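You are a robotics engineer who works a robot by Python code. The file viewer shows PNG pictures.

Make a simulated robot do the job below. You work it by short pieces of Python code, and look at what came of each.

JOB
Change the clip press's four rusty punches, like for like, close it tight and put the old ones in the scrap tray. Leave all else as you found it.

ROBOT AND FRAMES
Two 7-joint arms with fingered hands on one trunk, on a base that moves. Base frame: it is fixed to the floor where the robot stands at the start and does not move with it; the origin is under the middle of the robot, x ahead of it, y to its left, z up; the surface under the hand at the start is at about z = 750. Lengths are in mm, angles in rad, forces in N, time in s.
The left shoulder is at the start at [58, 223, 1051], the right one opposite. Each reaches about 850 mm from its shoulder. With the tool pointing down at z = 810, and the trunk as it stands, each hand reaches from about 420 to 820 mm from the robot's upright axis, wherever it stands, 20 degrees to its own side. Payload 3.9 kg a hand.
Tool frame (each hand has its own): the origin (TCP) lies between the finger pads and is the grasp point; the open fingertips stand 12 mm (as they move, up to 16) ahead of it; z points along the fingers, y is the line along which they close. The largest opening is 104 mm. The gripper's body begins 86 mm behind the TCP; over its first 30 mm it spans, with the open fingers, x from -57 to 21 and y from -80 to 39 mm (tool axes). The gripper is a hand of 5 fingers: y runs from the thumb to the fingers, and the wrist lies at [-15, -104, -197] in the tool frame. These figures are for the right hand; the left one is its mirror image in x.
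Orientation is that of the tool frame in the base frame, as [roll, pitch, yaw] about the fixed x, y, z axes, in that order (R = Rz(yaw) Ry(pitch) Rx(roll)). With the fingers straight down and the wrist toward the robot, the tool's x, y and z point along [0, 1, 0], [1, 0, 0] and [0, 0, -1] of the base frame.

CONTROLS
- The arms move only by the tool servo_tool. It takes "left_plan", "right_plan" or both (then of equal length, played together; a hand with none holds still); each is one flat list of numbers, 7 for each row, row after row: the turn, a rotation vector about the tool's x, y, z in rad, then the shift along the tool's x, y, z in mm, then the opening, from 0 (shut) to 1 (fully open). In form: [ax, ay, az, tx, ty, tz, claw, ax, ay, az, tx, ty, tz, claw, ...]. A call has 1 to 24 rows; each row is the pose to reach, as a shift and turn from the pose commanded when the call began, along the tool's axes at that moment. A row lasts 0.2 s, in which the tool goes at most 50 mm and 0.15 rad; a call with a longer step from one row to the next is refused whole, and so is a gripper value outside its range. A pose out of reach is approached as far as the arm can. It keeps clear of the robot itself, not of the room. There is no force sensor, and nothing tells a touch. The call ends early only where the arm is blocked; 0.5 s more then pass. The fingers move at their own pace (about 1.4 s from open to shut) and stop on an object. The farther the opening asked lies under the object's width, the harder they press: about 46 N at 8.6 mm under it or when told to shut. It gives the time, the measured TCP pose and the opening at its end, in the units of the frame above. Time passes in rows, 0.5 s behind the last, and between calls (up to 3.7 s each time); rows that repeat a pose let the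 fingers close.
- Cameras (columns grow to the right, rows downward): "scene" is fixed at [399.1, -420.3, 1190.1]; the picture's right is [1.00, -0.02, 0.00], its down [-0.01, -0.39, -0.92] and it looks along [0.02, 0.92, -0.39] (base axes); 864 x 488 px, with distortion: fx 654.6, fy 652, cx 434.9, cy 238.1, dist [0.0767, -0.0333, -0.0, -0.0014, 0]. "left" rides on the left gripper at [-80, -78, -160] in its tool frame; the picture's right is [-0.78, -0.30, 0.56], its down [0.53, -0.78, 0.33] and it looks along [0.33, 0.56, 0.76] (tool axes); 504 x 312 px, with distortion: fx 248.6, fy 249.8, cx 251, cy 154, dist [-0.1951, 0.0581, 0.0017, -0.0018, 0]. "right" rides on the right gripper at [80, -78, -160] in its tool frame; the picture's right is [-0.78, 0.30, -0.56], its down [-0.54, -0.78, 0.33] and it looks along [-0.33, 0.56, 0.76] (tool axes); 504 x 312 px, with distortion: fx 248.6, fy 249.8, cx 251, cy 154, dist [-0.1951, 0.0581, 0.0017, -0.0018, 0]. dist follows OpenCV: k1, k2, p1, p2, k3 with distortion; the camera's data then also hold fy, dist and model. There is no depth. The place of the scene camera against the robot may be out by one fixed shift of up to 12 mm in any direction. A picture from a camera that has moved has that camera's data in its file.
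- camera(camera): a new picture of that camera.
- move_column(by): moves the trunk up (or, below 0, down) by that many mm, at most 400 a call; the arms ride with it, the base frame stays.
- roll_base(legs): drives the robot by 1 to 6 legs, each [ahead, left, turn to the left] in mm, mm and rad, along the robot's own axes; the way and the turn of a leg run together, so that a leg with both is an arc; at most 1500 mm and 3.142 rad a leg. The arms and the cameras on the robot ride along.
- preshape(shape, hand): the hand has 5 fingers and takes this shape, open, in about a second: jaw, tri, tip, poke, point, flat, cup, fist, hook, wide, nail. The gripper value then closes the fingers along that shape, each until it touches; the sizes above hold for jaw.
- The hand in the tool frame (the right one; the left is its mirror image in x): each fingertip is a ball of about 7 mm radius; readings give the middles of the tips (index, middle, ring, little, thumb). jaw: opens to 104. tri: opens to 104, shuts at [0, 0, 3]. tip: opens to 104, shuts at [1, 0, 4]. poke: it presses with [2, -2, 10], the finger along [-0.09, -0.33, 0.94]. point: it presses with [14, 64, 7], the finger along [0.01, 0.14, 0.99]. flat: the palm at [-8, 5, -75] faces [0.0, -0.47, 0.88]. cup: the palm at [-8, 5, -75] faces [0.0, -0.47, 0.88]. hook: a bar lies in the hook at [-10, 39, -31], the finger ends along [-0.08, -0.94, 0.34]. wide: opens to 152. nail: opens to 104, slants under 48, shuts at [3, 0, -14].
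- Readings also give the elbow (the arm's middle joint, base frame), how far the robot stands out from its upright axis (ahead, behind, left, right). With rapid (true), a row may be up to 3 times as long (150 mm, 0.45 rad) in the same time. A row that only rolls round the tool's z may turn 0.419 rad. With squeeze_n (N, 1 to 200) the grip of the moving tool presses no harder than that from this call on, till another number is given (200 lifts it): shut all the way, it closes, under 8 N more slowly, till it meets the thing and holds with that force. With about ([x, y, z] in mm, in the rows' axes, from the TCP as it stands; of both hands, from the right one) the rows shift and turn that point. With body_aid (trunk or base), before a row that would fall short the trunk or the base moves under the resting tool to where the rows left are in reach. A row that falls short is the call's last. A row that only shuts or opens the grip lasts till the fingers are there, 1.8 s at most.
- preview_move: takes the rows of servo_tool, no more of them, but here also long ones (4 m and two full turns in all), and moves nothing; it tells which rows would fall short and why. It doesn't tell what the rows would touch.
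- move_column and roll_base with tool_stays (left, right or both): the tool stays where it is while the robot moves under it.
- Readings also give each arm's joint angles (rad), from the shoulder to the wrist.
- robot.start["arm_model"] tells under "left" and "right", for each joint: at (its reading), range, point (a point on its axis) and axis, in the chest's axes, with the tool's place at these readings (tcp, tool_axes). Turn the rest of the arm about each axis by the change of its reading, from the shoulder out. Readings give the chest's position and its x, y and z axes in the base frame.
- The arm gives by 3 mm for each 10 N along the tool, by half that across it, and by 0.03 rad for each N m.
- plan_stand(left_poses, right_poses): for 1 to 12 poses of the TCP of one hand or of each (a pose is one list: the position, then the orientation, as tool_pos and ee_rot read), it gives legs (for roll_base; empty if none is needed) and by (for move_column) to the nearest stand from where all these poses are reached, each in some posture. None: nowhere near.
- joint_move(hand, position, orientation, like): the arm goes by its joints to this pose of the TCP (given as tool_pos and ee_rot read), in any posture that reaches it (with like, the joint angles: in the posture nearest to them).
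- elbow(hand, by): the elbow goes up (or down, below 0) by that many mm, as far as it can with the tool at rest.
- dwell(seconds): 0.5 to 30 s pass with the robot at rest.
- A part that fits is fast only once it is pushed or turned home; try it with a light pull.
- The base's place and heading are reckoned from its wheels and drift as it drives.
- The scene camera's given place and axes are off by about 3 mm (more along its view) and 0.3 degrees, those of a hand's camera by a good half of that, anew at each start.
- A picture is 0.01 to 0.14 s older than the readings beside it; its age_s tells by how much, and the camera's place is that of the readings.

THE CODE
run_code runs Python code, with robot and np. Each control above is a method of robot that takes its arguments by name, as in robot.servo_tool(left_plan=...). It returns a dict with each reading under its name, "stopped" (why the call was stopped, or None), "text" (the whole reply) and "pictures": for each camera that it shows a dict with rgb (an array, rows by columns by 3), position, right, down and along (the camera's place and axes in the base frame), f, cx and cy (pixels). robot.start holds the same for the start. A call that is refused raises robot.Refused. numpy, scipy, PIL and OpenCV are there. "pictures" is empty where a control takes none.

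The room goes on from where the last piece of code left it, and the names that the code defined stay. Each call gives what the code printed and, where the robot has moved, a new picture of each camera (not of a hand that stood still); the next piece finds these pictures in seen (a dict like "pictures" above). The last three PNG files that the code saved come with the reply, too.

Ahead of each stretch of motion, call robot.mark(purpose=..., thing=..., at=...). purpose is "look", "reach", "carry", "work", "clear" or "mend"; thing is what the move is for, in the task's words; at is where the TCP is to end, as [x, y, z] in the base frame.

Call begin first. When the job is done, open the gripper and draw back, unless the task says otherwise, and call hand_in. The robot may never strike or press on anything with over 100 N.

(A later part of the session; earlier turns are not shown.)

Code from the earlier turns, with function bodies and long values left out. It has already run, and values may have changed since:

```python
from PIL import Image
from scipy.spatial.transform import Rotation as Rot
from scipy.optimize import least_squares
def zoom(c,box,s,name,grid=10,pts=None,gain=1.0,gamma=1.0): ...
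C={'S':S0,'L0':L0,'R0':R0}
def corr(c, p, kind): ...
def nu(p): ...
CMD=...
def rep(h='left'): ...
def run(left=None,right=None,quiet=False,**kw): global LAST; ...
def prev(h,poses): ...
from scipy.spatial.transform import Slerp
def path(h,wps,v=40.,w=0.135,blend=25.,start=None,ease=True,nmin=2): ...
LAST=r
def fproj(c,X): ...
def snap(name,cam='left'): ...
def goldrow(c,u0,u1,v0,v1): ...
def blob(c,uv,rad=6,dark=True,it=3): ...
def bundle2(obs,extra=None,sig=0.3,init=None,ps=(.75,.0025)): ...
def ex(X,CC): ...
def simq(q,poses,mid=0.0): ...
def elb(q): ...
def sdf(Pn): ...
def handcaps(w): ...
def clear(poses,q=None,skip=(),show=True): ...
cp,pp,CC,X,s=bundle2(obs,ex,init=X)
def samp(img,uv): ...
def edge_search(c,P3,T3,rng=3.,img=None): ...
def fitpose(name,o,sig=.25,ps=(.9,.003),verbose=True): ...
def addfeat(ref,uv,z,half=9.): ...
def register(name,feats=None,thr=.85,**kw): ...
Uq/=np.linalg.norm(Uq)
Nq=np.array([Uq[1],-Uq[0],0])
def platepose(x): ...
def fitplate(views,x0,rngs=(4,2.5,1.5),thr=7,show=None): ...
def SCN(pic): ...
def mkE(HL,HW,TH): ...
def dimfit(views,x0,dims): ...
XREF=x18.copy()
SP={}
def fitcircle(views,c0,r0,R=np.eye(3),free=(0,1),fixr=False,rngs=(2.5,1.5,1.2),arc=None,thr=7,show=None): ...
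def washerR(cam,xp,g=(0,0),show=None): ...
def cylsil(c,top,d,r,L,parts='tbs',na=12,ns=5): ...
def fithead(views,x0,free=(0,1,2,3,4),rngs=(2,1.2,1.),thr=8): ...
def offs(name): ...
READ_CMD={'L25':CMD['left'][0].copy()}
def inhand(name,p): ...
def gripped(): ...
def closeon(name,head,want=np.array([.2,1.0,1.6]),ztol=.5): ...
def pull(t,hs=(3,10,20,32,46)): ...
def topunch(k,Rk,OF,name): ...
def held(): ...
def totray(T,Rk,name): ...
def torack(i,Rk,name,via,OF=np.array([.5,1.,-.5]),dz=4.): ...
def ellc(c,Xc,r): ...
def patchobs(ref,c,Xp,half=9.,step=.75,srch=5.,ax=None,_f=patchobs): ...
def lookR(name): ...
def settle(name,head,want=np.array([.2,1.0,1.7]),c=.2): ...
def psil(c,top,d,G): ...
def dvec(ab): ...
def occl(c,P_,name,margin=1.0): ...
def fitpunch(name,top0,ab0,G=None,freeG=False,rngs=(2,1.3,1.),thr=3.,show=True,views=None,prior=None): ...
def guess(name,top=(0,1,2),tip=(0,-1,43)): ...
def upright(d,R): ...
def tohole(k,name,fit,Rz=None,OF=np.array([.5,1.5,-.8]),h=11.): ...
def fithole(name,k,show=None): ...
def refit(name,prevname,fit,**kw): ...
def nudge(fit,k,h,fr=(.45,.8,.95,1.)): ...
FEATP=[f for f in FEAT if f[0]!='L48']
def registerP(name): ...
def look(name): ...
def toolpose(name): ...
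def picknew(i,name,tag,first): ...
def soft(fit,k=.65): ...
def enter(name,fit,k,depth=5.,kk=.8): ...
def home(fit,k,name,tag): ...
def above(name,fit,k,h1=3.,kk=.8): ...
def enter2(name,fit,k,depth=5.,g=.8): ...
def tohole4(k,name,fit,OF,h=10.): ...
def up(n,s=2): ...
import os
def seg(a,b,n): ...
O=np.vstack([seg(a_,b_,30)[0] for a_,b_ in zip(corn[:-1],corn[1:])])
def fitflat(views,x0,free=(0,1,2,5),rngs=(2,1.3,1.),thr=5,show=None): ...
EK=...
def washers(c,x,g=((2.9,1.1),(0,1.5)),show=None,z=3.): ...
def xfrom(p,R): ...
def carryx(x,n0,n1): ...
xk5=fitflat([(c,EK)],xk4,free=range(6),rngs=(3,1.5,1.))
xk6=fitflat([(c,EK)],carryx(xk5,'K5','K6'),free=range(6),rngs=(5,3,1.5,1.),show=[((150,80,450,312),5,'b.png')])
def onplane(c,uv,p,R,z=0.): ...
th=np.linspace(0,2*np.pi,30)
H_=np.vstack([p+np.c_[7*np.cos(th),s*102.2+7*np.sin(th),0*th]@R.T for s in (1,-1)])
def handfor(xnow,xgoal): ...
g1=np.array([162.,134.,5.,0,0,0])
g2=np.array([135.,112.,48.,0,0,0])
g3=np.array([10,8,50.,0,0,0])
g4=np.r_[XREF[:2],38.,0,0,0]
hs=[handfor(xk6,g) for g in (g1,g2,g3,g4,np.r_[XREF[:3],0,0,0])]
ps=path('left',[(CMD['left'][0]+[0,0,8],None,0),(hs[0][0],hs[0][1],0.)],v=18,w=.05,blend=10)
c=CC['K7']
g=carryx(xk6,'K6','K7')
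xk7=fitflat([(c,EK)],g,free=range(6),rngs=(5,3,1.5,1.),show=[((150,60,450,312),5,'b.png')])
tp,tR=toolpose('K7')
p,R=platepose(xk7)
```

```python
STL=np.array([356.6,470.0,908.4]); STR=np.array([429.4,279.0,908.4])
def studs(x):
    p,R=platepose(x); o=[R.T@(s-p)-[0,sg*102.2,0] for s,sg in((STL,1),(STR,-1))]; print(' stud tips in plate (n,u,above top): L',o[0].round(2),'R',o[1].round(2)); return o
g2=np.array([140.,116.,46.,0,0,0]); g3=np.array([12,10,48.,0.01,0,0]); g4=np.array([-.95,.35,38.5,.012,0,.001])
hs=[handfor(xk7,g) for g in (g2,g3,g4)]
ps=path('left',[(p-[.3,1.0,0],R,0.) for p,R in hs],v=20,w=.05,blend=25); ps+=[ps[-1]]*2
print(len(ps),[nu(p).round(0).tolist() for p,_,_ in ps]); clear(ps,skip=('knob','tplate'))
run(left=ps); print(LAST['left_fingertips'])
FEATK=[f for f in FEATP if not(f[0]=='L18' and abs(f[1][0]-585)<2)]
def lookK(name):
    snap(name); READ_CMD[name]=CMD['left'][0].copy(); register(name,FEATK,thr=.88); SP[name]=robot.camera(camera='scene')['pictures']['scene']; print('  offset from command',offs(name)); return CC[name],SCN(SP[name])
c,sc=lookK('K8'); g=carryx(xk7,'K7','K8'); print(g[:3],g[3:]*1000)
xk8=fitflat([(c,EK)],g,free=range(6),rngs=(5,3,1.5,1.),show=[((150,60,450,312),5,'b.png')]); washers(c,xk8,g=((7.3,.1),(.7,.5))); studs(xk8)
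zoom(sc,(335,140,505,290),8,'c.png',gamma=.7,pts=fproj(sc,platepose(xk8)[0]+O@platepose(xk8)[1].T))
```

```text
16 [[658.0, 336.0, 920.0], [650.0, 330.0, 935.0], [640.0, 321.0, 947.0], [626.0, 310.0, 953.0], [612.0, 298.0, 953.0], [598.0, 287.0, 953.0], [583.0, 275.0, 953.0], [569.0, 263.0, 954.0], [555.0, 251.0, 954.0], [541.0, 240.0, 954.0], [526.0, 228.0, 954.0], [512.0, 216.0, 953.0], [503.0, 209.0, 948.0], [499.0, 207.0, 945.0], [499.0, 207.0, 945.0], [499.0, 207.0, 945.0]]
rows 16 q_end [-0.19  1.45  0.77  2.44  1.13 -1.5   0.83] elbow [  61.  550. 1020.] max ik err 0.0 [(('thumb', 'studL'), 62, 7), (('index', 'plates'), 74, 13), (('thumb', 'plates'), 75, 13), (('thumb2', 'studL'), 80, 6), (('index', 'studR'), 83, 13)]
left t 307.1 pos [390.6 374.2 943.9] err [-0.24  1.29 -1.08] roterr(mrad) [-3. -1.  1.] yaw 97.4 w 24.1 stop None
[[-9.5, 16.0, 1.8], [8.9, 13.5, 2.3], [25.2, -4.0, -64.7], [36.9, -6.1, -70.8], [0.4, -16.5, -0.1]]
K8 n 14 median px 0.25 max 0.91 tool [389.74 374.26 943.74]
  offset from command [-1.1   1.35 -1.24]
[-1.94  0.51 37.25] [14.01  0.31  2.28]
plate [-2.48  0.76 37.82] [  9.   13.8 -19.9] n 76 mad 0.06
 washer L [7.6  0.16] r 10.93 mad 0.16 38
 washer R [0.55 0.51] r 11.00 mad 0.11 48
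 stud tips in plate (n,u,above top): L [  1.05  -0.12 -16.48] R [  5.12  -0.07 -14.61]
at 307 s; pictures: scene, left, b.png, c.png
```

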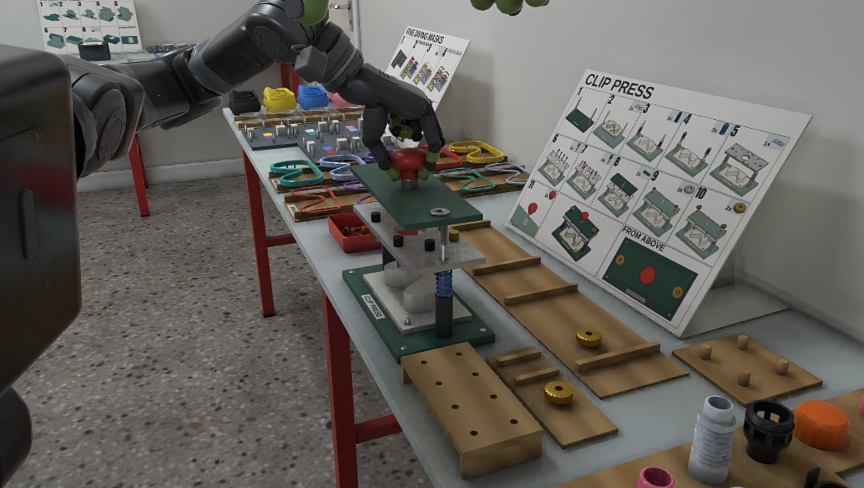

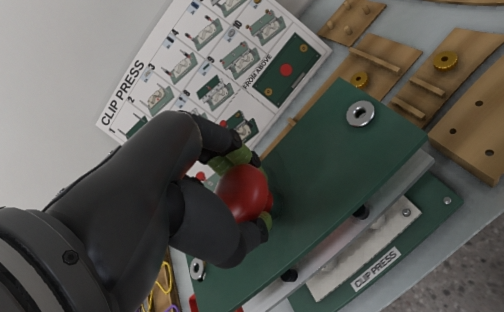

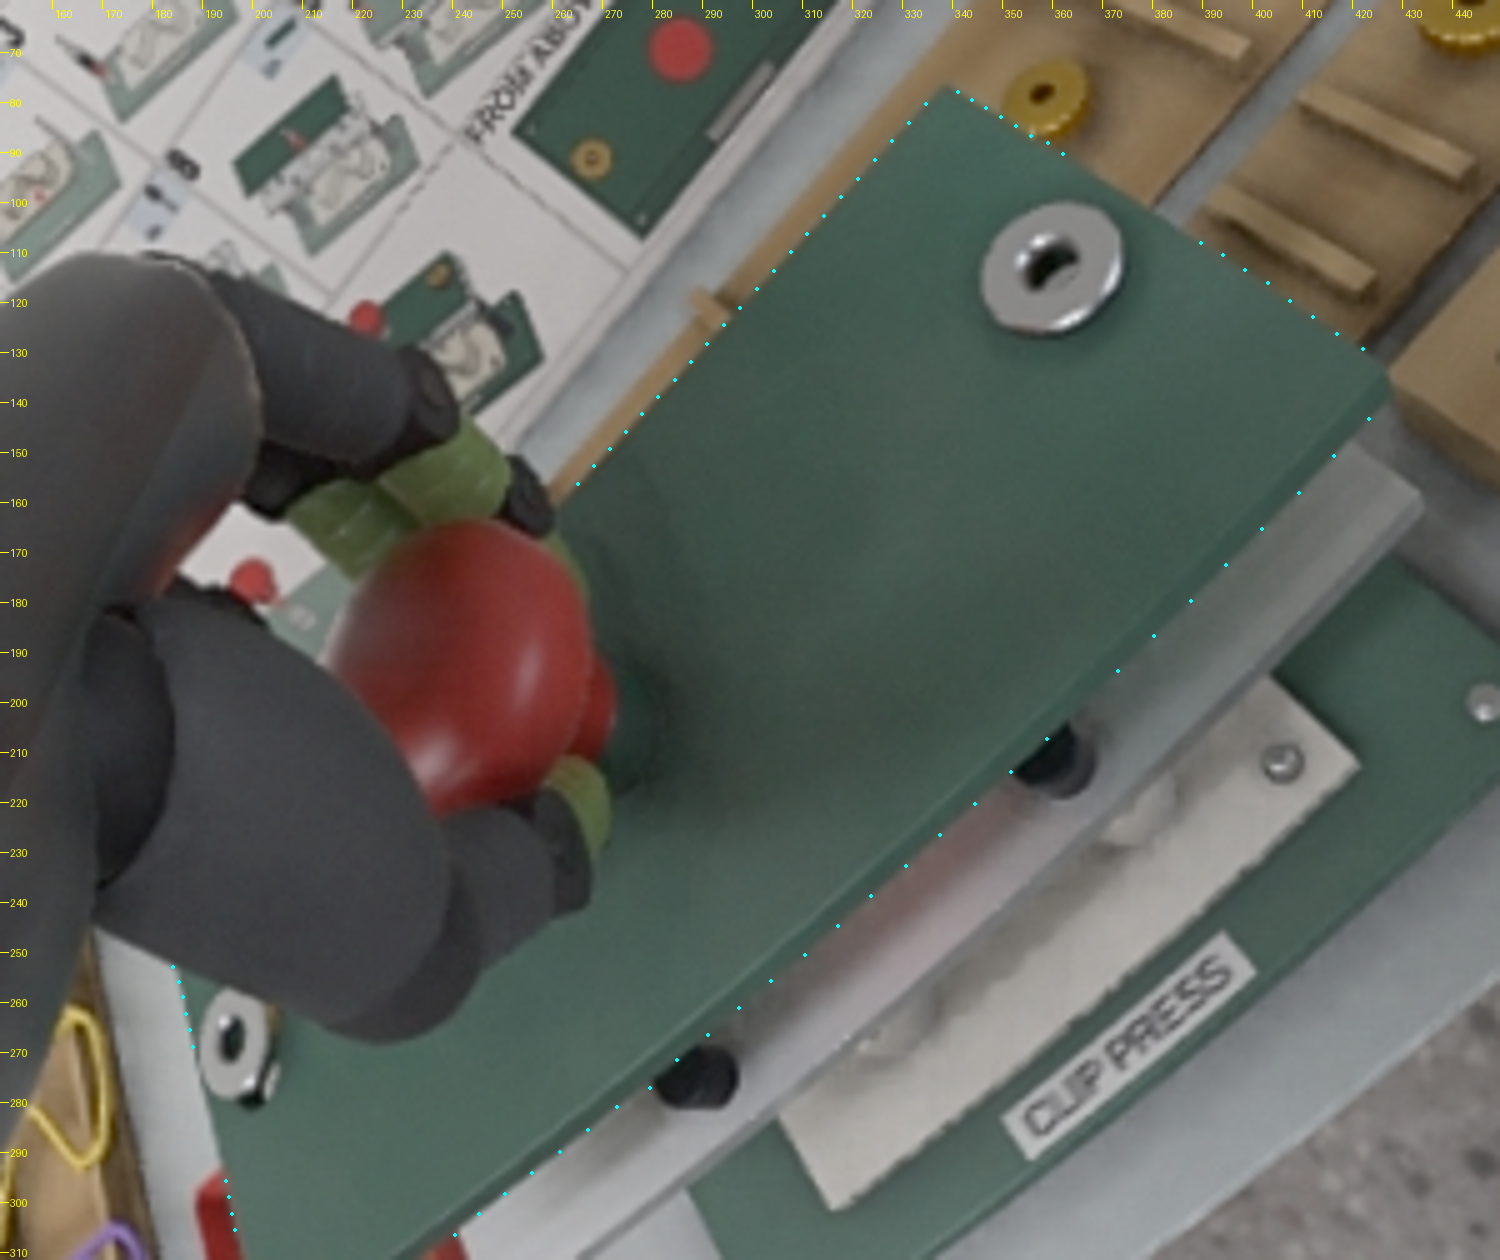

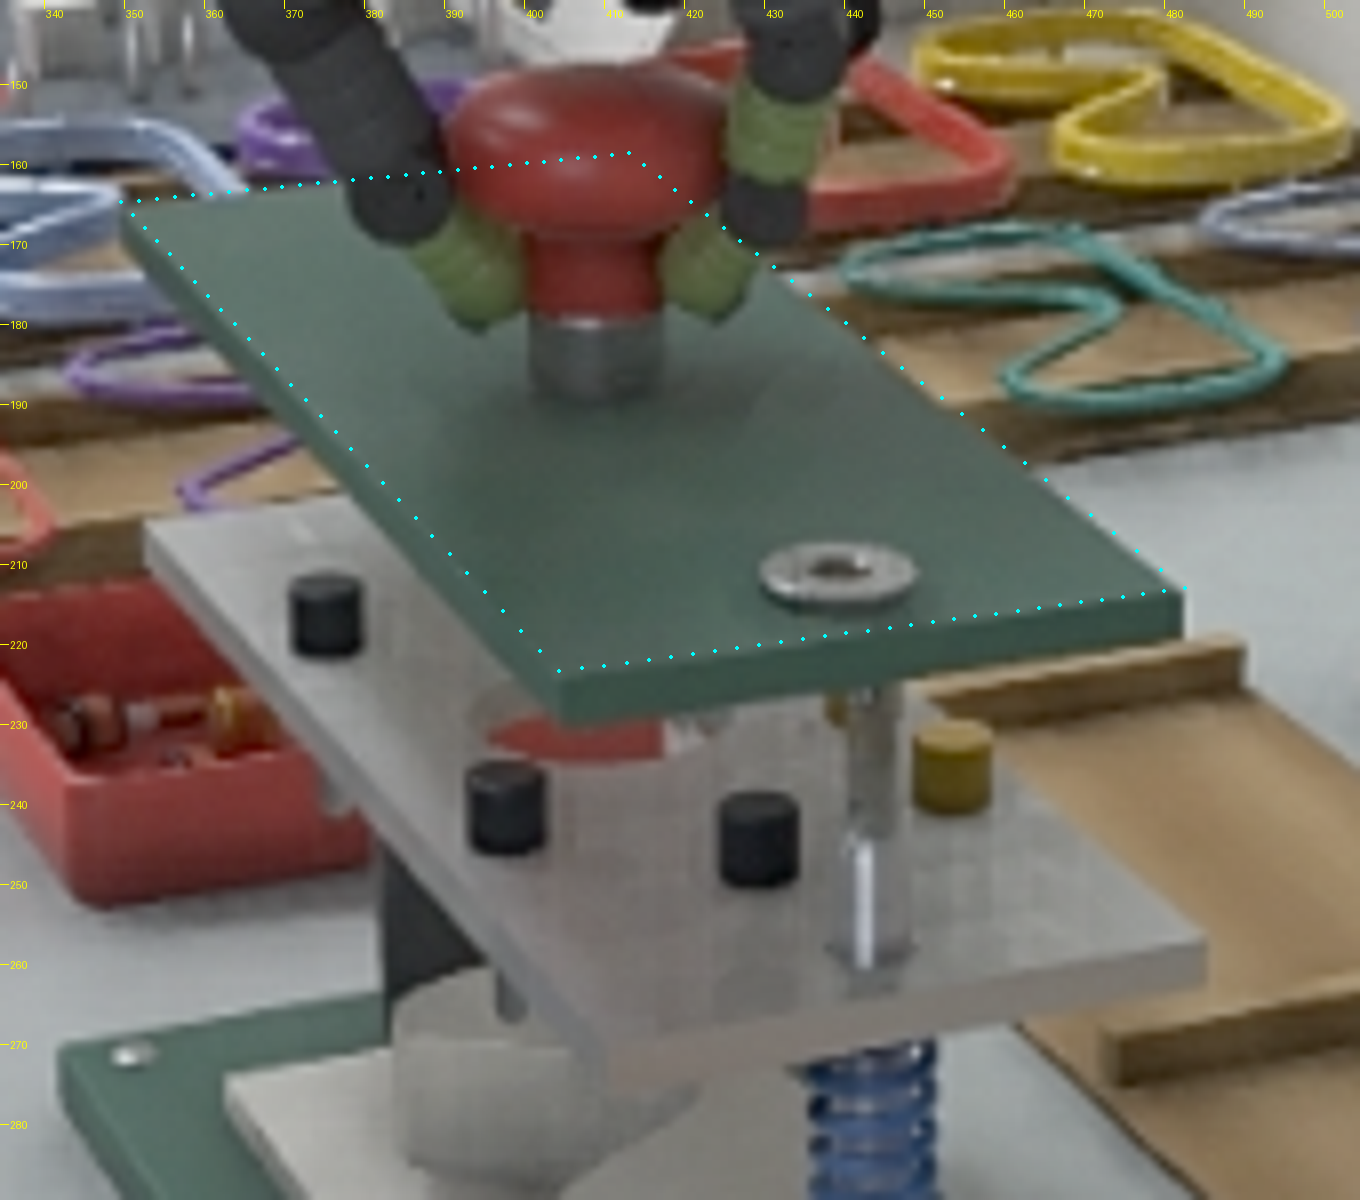

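```python
ES4=[seg([46.9,-113,0],[46.9,-10,0],22),seg([43,-117.9,0],[-43,-117.9,0],16),seg([-43,117.9,0],[-8,117.9,0],8),seg([-46.9,113,-7.6],[-46.9,-113,-7.6],36),seg([46.9,-117.9,-2],[46.9,-117.9,-6],3),seg([-46.9,117.9,-2],[-46.9,117.9,-6],3),seg([43,-117.9,-7.6],[15,-117.9,-7.6],7),seg([-43,-117.9,-7.6],[-15,-117.9,-7.6],7)]
c,sc=lookK('K9')
xa=fitflat([(c,EK)],xk8,free=range(6),rngs=(3,1.5,1.)); studs(xa)
xk9=fitflat([(c,EK),(sc,ES4)],xk8,free=range(6),rngs=(2,1.5,1.)); studs(xk9); washers(c,xk9,g=((7.3,.1),(.7,.5)))
```

```text
K9 n 14 median px 0.25 max 0.90 tool [389.73 374.25 943.74]
  offset from command [-1.1   1.35 -1.24]
plate [-2.45  0.76 37.77] [  9.2  12.7 -20. ] n 76 mad 0.07
 stud tips in plate (n,u,above top): L [  1.    -0.12 -16.46] R [  5.09  -0.07 -14.56]
plate [-2.39  0.6  37.4 ] [ 12.    7.5 -17.5] n 175 mad 0.14
 stud tips in plate (n,u,above top): L [  1.11  -0.   -16.39] R [  4.69   0.04 -13.92]
 washer L [7.8  0.43] r 10.87 mad 0.14 39
 washer R [0.78 0.53] r 11.03 mad 0.10 48
at 307 s; pictures: none, as the robot has not moved
```

```python
def toplate(xnow,goal,fs=(.2,.5,.8,.95,1.),bias=(0,0,0)):
    p,R=handfor(xnow,np.array(goal,float)); p=p+bias; p0,R0_=CMD['left']; sl=Slerp([0,1],Rot.from_matrix([R0_,R]))
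    run(left=[(p0+(p-p0)*f,sl(f).as_matrix(),0.) for f in fs])
def meas(name,prevname,xprev,g=((7.5,.2),(.7,.5)),pic=True):
    c,sc=lookK(name); g0=carryx(xprev,prevname,name); print(' rigid',g0[:3].round(2),(g0[3:]*1000).round(1))
    x=fitflat([(c,EK),(sc,ES4)],g0,free=range(6),rngs=(3,2,1.3,1.)); studs(x); washers(c,x,g=g)
    if pic:
        p,R=platepose(x); ims=[]
        for cam,s,hw in ((c,STL,22),(c,STR,22),(sc,STR,22)):
            u=fproj(cam,s)[0].astype(int); zoom(cam,(u[0]-hw,u[1]-hw,u[0]+hw,u[1]+hw),14,'_t.png',gamma=.7,grid=5,pts=fproj(cam,s)); ims.append(Image.open('_t.png').copy())
        os.remove('_t.png'); W=Image.new('RGB',(616*3,616)); [W.paste(im,(616*i,0)) for i,im in enumerate(ims)]; W.save('w.png')
    return x
robot.mark(purpose='work',thing='top plate onto the studs',at=[391.4,373.8,907.5])
xm=(xk9+xa)/2
toplate(xm,[-.85,.35,33.,.010,0,0],fs=(.15,.4,.68,.88,.97,1.,1.),bias=(-.5,0,0))
xk10=meas('K10','K9',xm)
```

```text
Traceback (most recent call last):
  File "code123", line 15, in <module>
    toplate(xm,[-.85,.35,33.,.010,0,0],fs=(.15,.4,.68,.88,.97,1.,1.),bias=(-.5,0,0))
    ~~~~~~~^^^^^^^^^^^^^^^^^^^^^^^^^^^^^^^^^^^^^^^^^^^^^^^^^^^^^^^^^^^^^^^^^^^^^^^^^
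  File "code123", line 3, in toplate
    run(left=[(p0+(p-p0)*f,sl(f).as_matrix(),0.) for f in fs])
    ~~~^^^^^^^^^^^^^^^^^^^^^^^^^^^^^^^^^^^^^^^^^^^^^^^^^^^^^^^
  File "code8", line 34, in run
    for h in pl: rep(h)
                 ~~~^^^
  File "code8", line 20, in rep
    p,R=meas(h); e=Rot.from_matrix(R@CMD[h][1].T).as_rotvec()
        ~~~~^^^
TypeError: meas() missing 2 required positional arguments: 'prevname' and 'xprev'
at 309 s; pictures: scene, left
```

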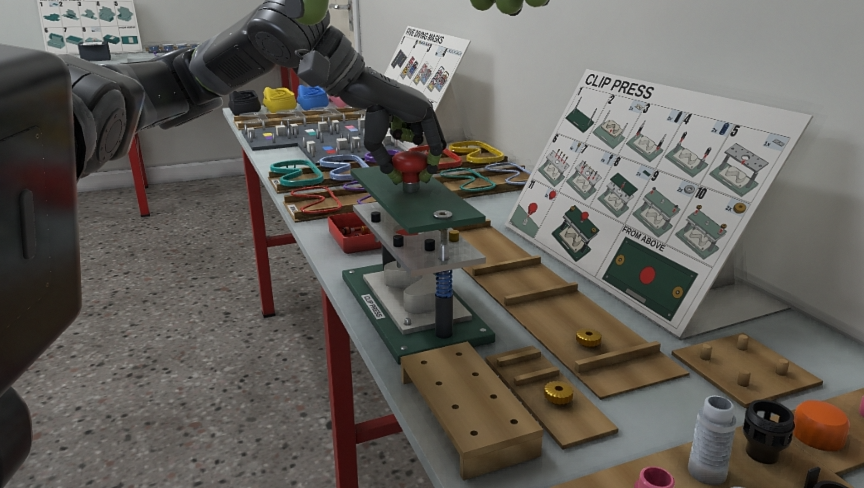

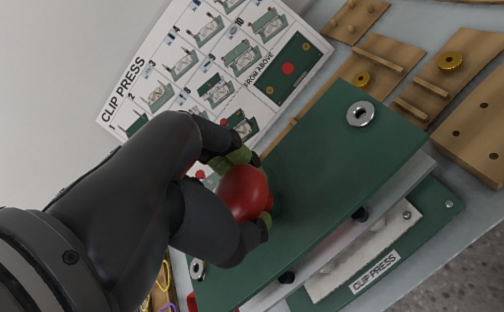

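```python
measP=meas
def meas(h): return np.array(LAST[h+'_tool_pos'],float),Rot.from_euler('xyz',LAST[h+'_ee_rot']).as_matrix()
rep('left')
xk10=measP('K10','K9',xm)
```

```text
left t 308.7 pos [391.3 373.4 940.2] err [-0.43  0.3  -0.2 ] roterr(mrad) [-5.  3. -0.] yaw 98.4 w 24.1 stop None
K10 n 14 median px 0.23 max 0.99 tool [391.42 374.08 940.1 ]
  offset from command [-0.31  0.98 -0.29]
 rigid [-0.79 -0.13 33.96] [ 7.9  5.2 -0.9]
plate [-0.74 -0.18 33.76] [10.5  2.9 -0.8] n 174 mad 0.16
 stud tips in plate (n,u,above top): L [  1.08   0.81 -12.61] R [  1.25   0.82 -10.47]
 washer L [7.86 0.4 ] r 10.89 mad 0.14 42
 washer R [0.76 0.58] r 11.03 mad 0.14 48
at 309 s; pictures: w.png
```

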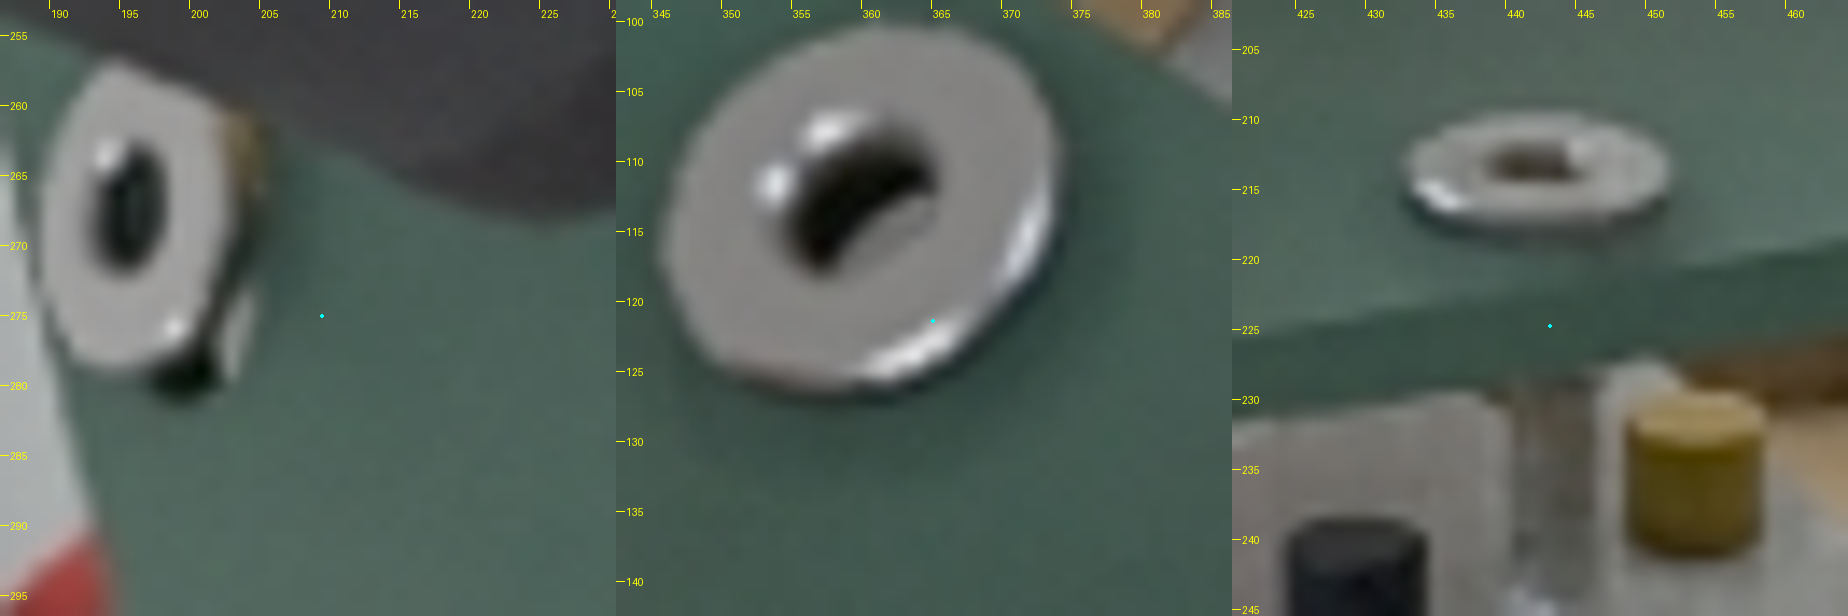

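```python
def goal(nl,nr,ul,hl,hr):
    """plate pose that puts the stud tips at these places in the plate"""
    def f(y):
        p,R=platepose(np.r_[y[:3],y[3],0,y[4]]); a=R.T@(STL-p)-[0,102.2,0]; b=R.T@(STR-p)+[0,102.2,0]
        return [a[0]-nl,b[0]-nr,(a[1]+b[1])/2-ul,a[2]-hl,b[2]-hr]
    y=least_squares(f,[0,0,22,0,0],x_scale=[1,1,1,.01,.01]).x; return np.r_[y[:3],y[3],0,y[4]]
toplate(xk10,goal(2.0,.8,.45,-2.2,-.2),fs=(.12,.32,.55,.76,.92,1.,1.))
xk11=measP('K11','K10',xk10)
```

```text
left t 310.2 pos [391.7 375.1 930.6] err [0.45 1.67 0.54] roterr(mrad) [0. 1. 2.] yaw 99.0 w 24.1 stop None
K11 n 14 median px 0.24 max 1.07 tool [391.2  374.57 930.06]
  offset from command [-0.06  1.14  0.01]
 rigid [-0.59  0.41 23.72] [13.1 -5.7  5.8]
plate [-0.7   0.23 23.85] [11.1 -5.3 15.5] n 165 mad 0.13
 stud tips in plate (n,u,above top): L [ 2.67  0.47 -2.77] R [-0.48  0.51 -0.5 ]
 washer L [7.7  0.35] r 10.91 mad 0.12 44
 washer R [0.7  0.53] r 11.04 mad 0.14 48
at 310 s; pictures: scene, left, w.png
```

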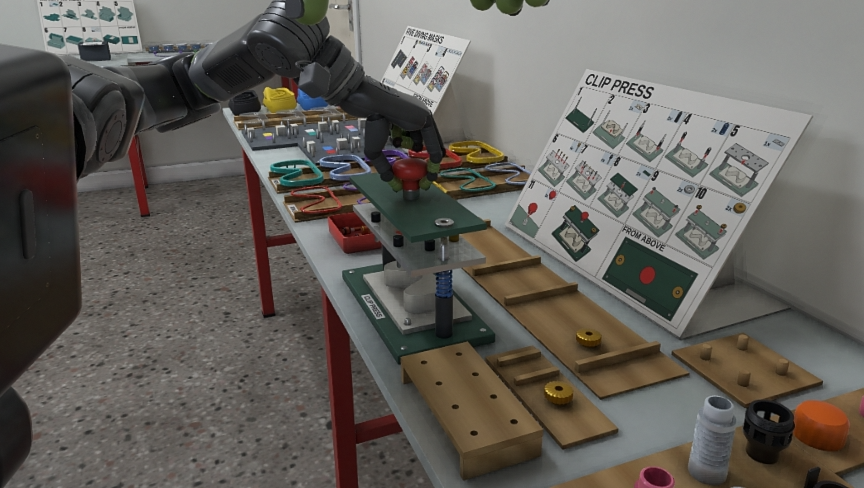

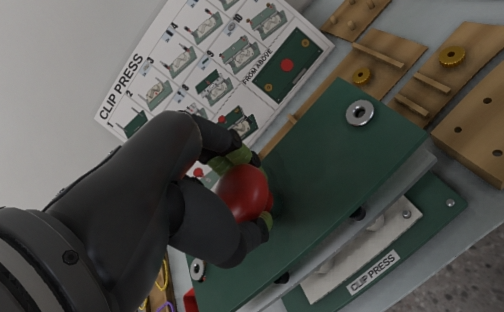

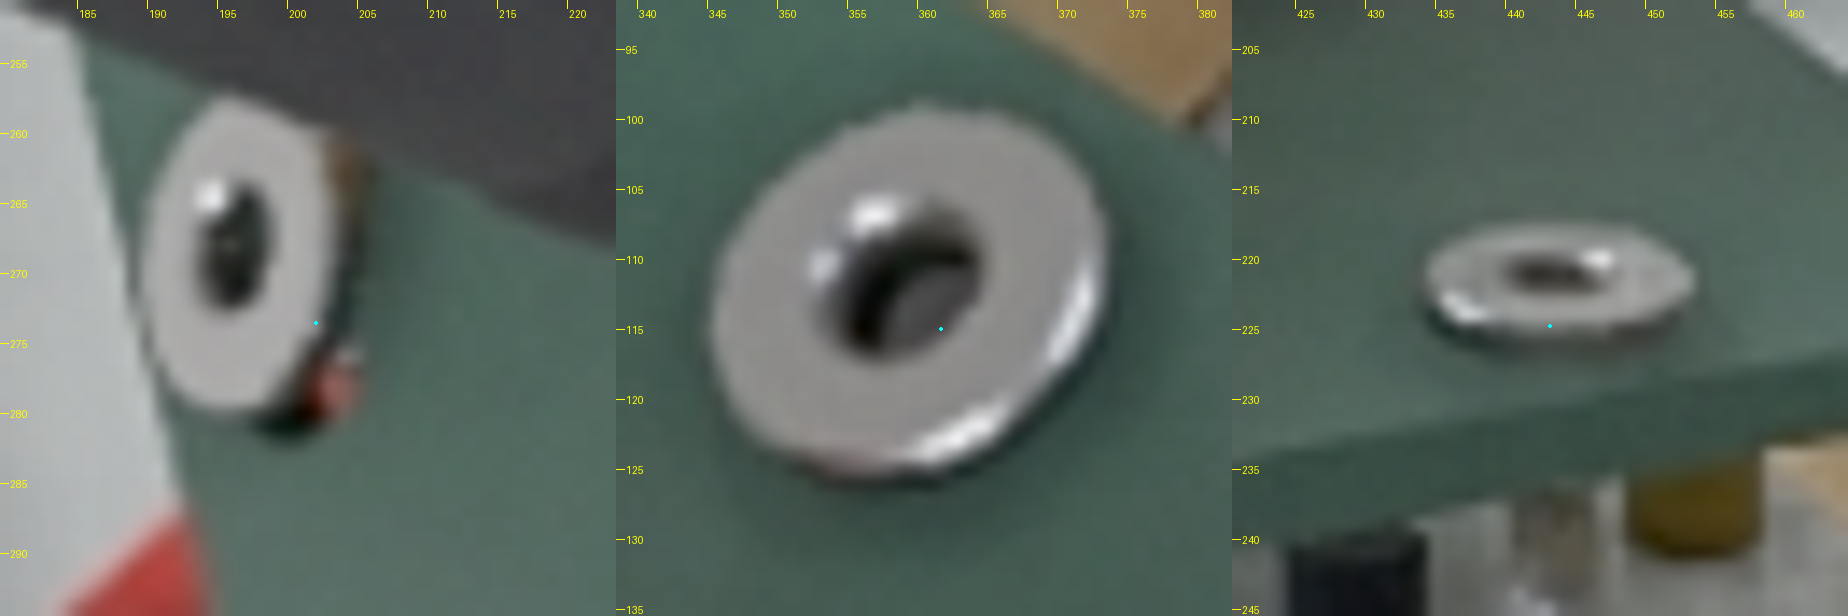

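```python
toplate(xk11,goal(2.7,.5,.45,1.6,3.8),fs=(.2,.45,.7,.9,1.,1.))
xk12=measP('K12','K11',xk11)
```

```text
left t 311.5 pos [390.8 375.8 926.4] err [-0.05  2.42  0.67] roterr(mrad) [ 1. -3. -1.] yaw 98.5 w 24.1 stop None
K12 n 14 median px 0.34 max 0.99 tool [391.39 375.43 925.72]
  offset from command [ 0.54  2.06 -0.01]
 rigid [-0.29  0.95 19.5 ] [10.6 -1.9  7.7]
plate [-0.25  1.01 19.41] [12.  -5.4  7.4] n 170 mad 0.15
 stud tips in plate (n,u,above top): L [ 1.4  -0.24  1.59] R [-0.09 -0.22  4.04]
 washer L [9.05 2.44] r 10.55 mad 0.21 45
 washer R [ 0.79 -0.66] r 11.06 mad 0.12 48
at 312 s; pictures: scene, left, w.png
```

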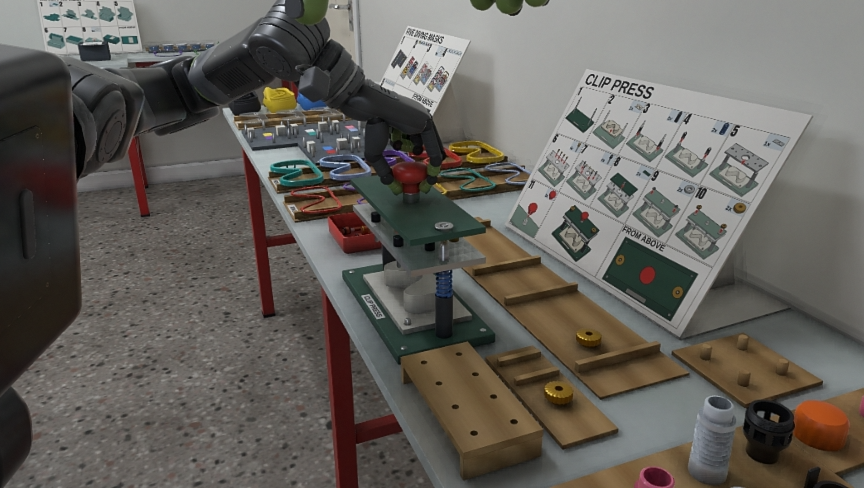

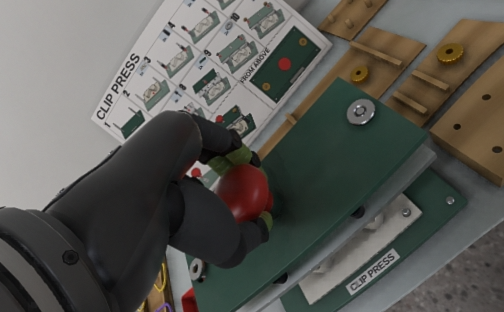

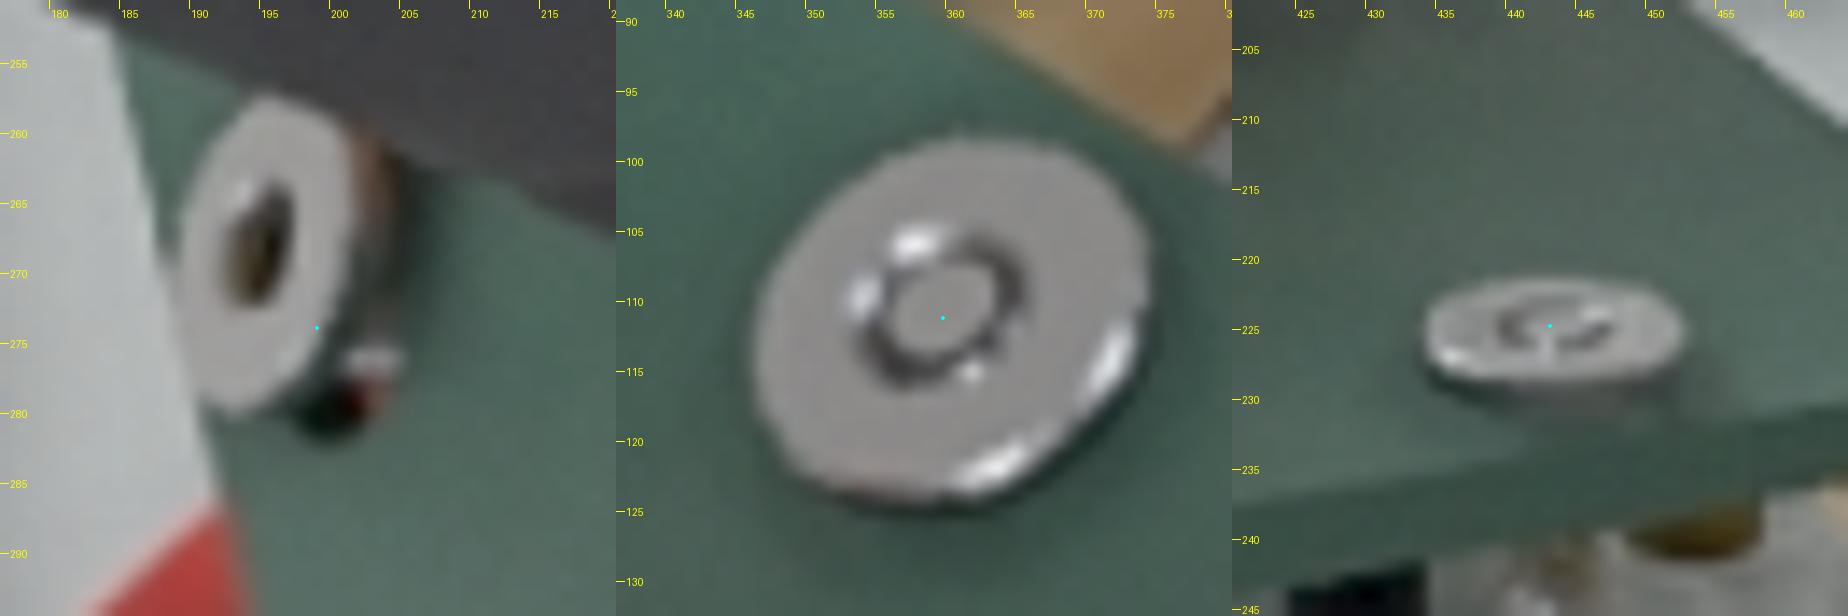

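```python
robot.mark(purpose='mend',thing='left washer back over its hole',at=(CMD['left'][0]+2.2*Nq).round(1).tolist())
toplate(xk12,goal(-3.1,0.,-.1,1.5,4.),fs=(.12,.3,.52,.74,.9,1.,1.))
xk13=measP('K13','K12',xk12,g=((4.5,2.),(.7,-.3)))
```

```text
left t 313.0 pos [393.2 375.6 925.3] err [ 0.16  1.51 -0.51] roterr(mrad) [ 1. -2.  4.] yaw 97.5 w 24.1 stop None
K13 n 14 median px 0.23 max 1.04 tool [393.25 375.31 925.17]
  offset from command [ 0.21  1.22 -0.64]
 rigid [ 1.33  0.23 18.85] [ 12.3  -1.1 -10.1]
plate [ 1.37  0.2  18.72] [11.9 -1.8 -9.7] n 167 mad 0.19
 stud tips in plate (n,u,above top): L [-1.97  0.58  2.29] R [0.03 0.6  4.71]
 washer L [6.22 3.98] r 10.75 mad 0.27 45
 washer R [ 1.29 -0.41] r 11.06 mad 0.10 48
at 313 s; pictures: scene, w.png
```

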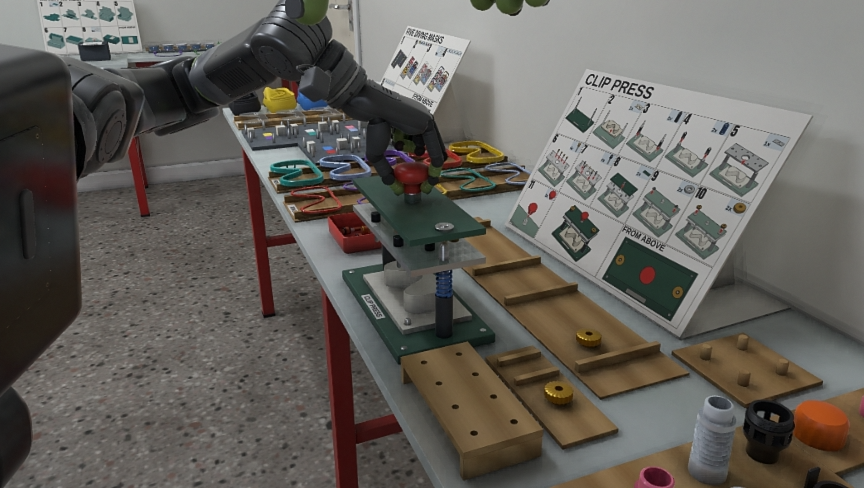

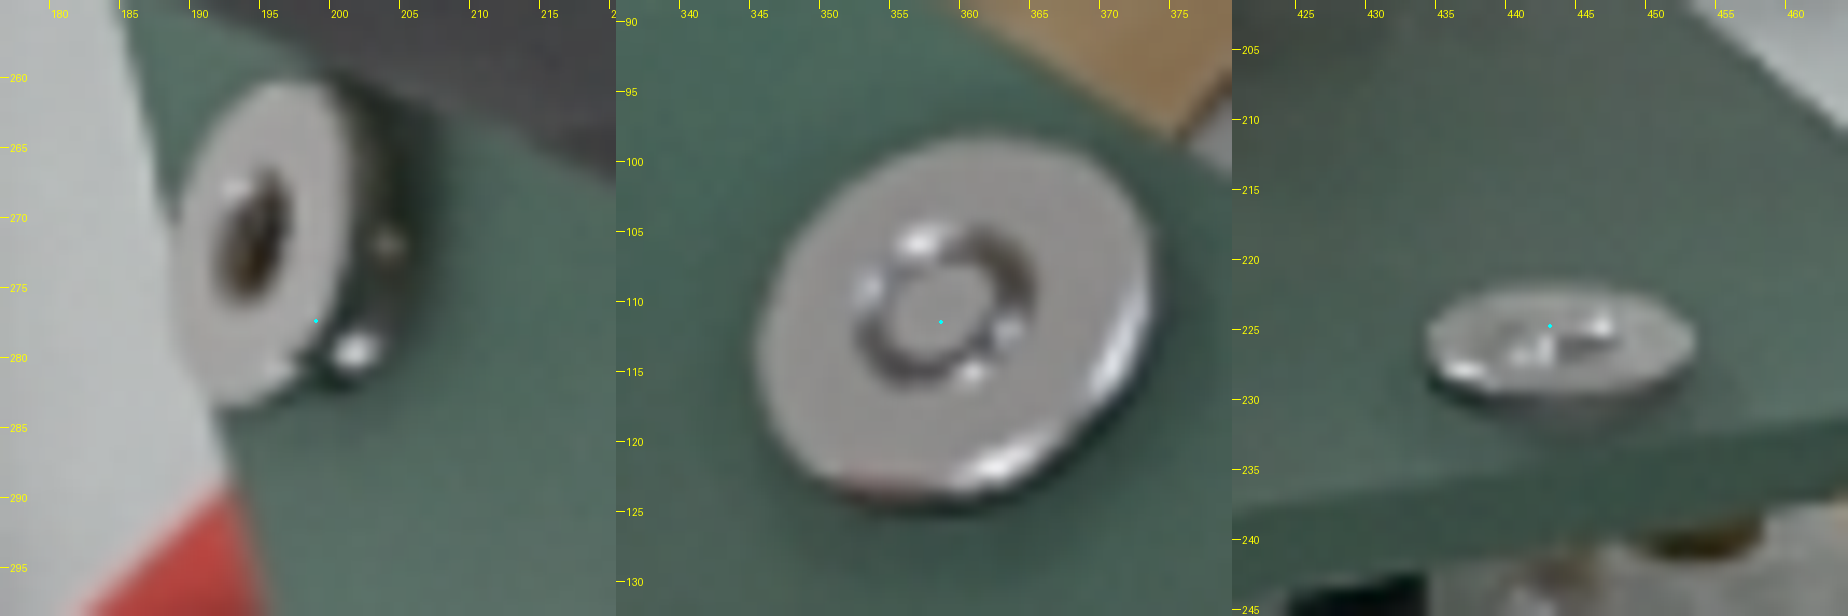

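```python
def viaplate(xnow,goals,n=3):
    p0,R0_=CMD['left']; ps=[]
    for g in goals:
        p,R=handfor(xnow,g); sl=Slerp([0,1],Rot.from_matrix([R0_,R]))
        ps+=[(p0+(p-p0)*f,sl(f).as_matrix(),0.) for f in np.linspace(0,1,n+1)[1:]**.8]; p0,R0_=p,R
    run(left=ps+[ps[-1]])
viaplate(xk13,[goal(-3.0,0.,.1,2.0,4.6),goal(-2.8,0.,.1,-1.8,2.6),goal(2.3,0.3,.6,-1.8,2.6)])
xk14=measP('K14','K13',xk13,g=((3.,.8),(.7,-.3)))
```

```text
left t 315.2 pos [390.9 375.5 928.2] err [-0.15  2.46 -0.7 ] roterr(mrad) [-6.  5. -5.] yaw 98.0 w 25.2 stop None
K14 n 14 median px 0.31 max 0.98 tool [391.   374.76 927.25]
  offset from command [-0.05  1.72 -1.65]
 rigid [-1.06  0.55 20.8 ] [14.8  5.2  1.3]
plate [-1.1   0.63 21.28] [ 2.2 10.2  8.3] n 164 mad 0.10
 stud tips in plate (n,u,above top): L [2.32 0.11 0.74] R [0.64 0.11 1.17]
 washer L [2.25 0.17] r 10.91 mad 0.14 45
 washer R [ 0.94 -0.19] r 11.05 mad 0.16 48
at 315 s; pictures: scene, w.png
```

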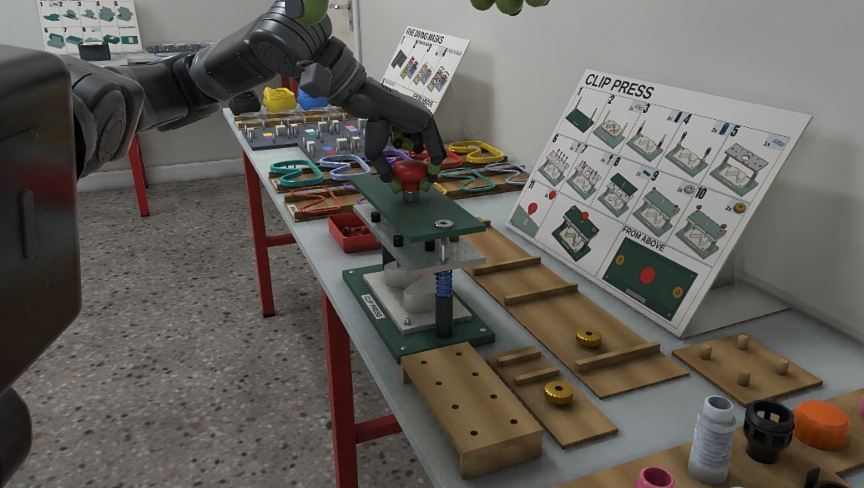

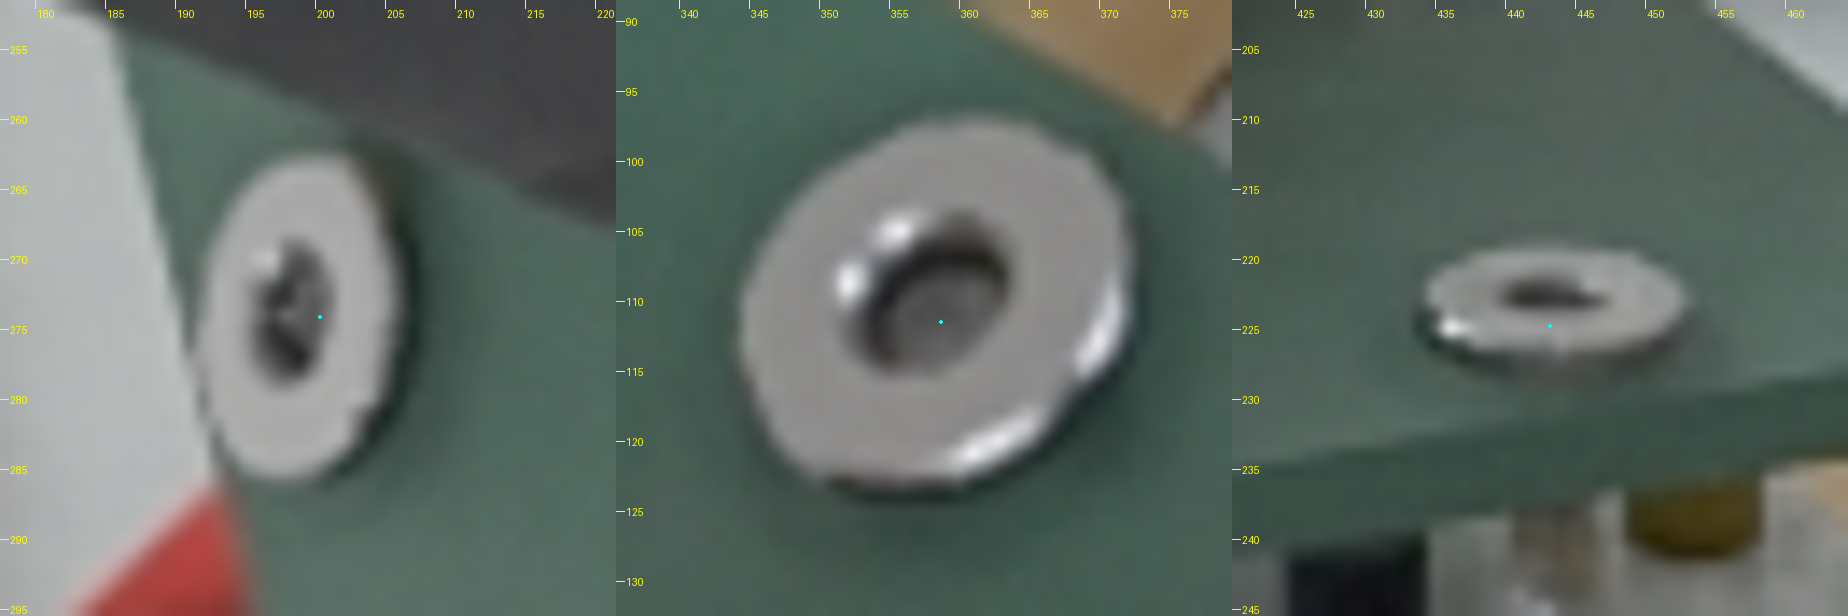

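```python
robot.mark(purpose='work',thing='top plate onto the studs',at=[391.4,373.8,907.5])
viaplate(xk14,[goal(2.1,.7,.15,6.,6.),goal(0,0,0.1,11.5,11.5)],n=4)
xk15=measP('K15','K14',xk14,g=((.5,.2),(.4,0)))
```

```text
left t 317.2 pos [391.9 374.6 918.6] err [-0.31  1.05  0.26] roterr(mrad) [-3.  2.  4.] yaw 98.1 w 25.2 stop None
K15 n 14 median px 0.21 max 1.19 tool [392.17 374.92 917.86]
  offset from command [-0.04  1.37 -0.48]
 rigid [ 0.28  0.42 11.9 ] [ 4.7 -0.9  8.7]
plate [ 0.14  0.59 11.69] [ 1.4 -3.3  8.1] n 158 mad 0.16
 stud tips in plate (n,u,above top): L [ 1.11  0.17 10.4 ] R [-0.52  0.17 10.68]
 washer L [2.67 0.49] r 10.97 mad 0.17 44
 washer R [ 0.85 -0.33] r 11.04 mad 0.11 48
at 317 s; pictures: scene, left, w.png
```

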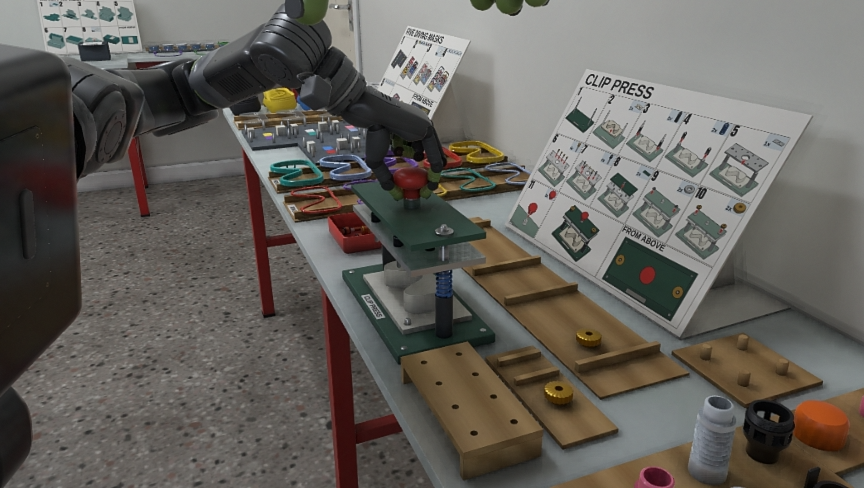

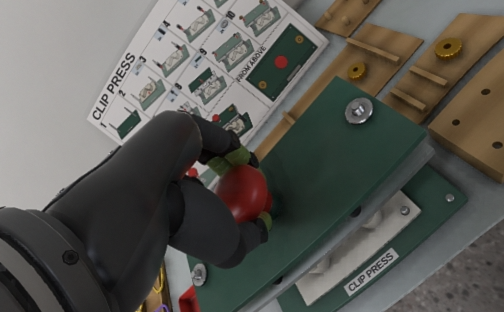

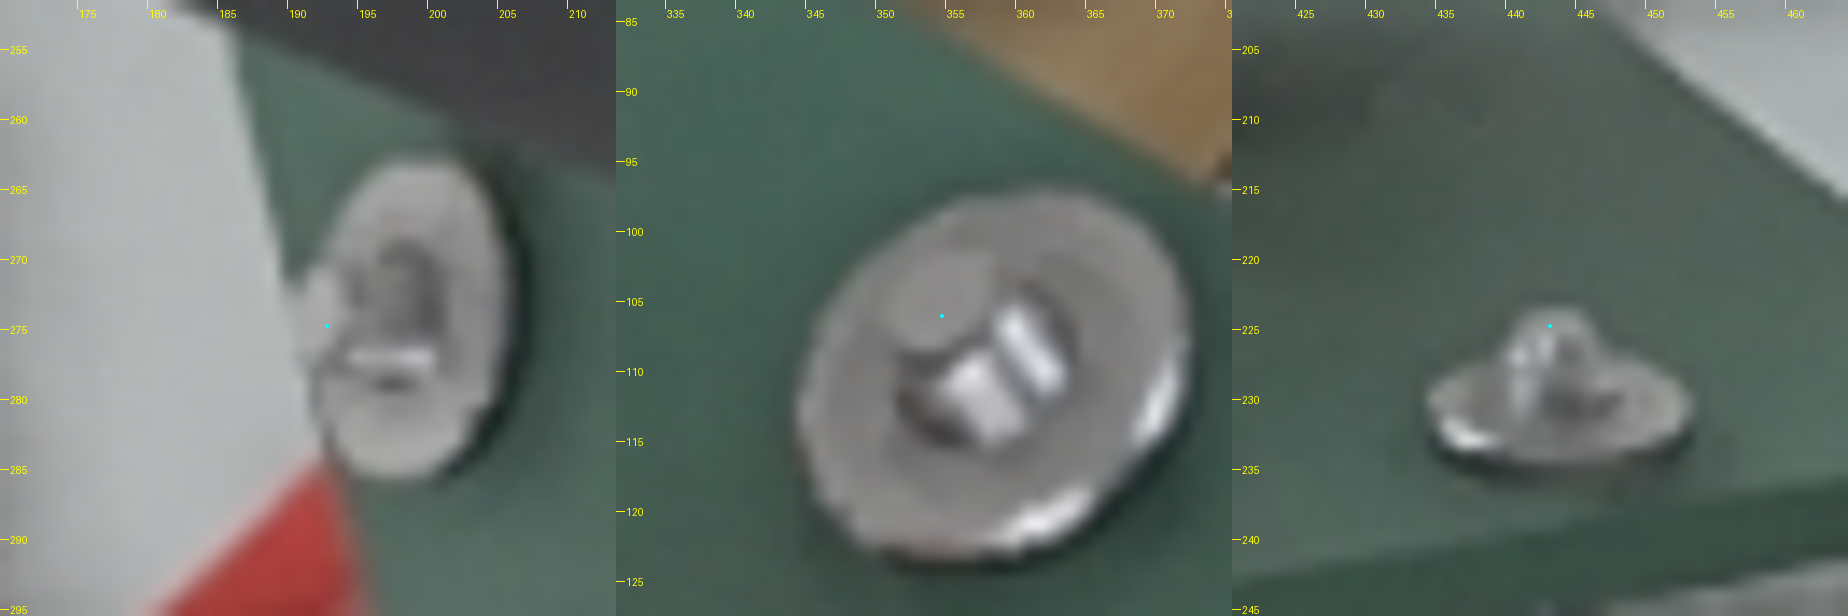

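```python
print(XREF[3:]*1000)
viaplate(xk15,[goal(-.6,0.,0.1,13,13),goal(-.5,0,0.1,17,17),goal(-.4,-.2,0.1,21.6,21.6)],n=3)
xk16=measP('K16','K15',xk15,g=((.5,.2),(.4,0)))
```

```text
[ 0.72 -0.35 -0.46]
left t 319.5 pos [392.5 374.8 906.1] err [-0.26  0.94 -1.18] roterr(mrad) [-0.  1.  7.] yaw 97.8 w 24.1 stop None
K16 n 13 median px 0.23 max 1.07 tool [392.66 375.08 906.9 ]
  offset from command [-0.09  1.22 -0.39]
 rigid [0.59 0.47 0.72] [-3.1 -0.5  0.4]
plate [0.04 1.   1.45] [13.4 -7.3 -3.4] n 164 mad 0.18
 stud tips in plate (n,u,above top): L [ 0.14  0.03 19.41] R [ 0.87  0.04 22.14]
 washer L [ 1.13 -0.01] r 10.94 mad 0.10 43
 washer R [ 0.69 -0.27] r 10.98 mad 0.10 45
at 320 s; pictures: scene, left, w.png
```

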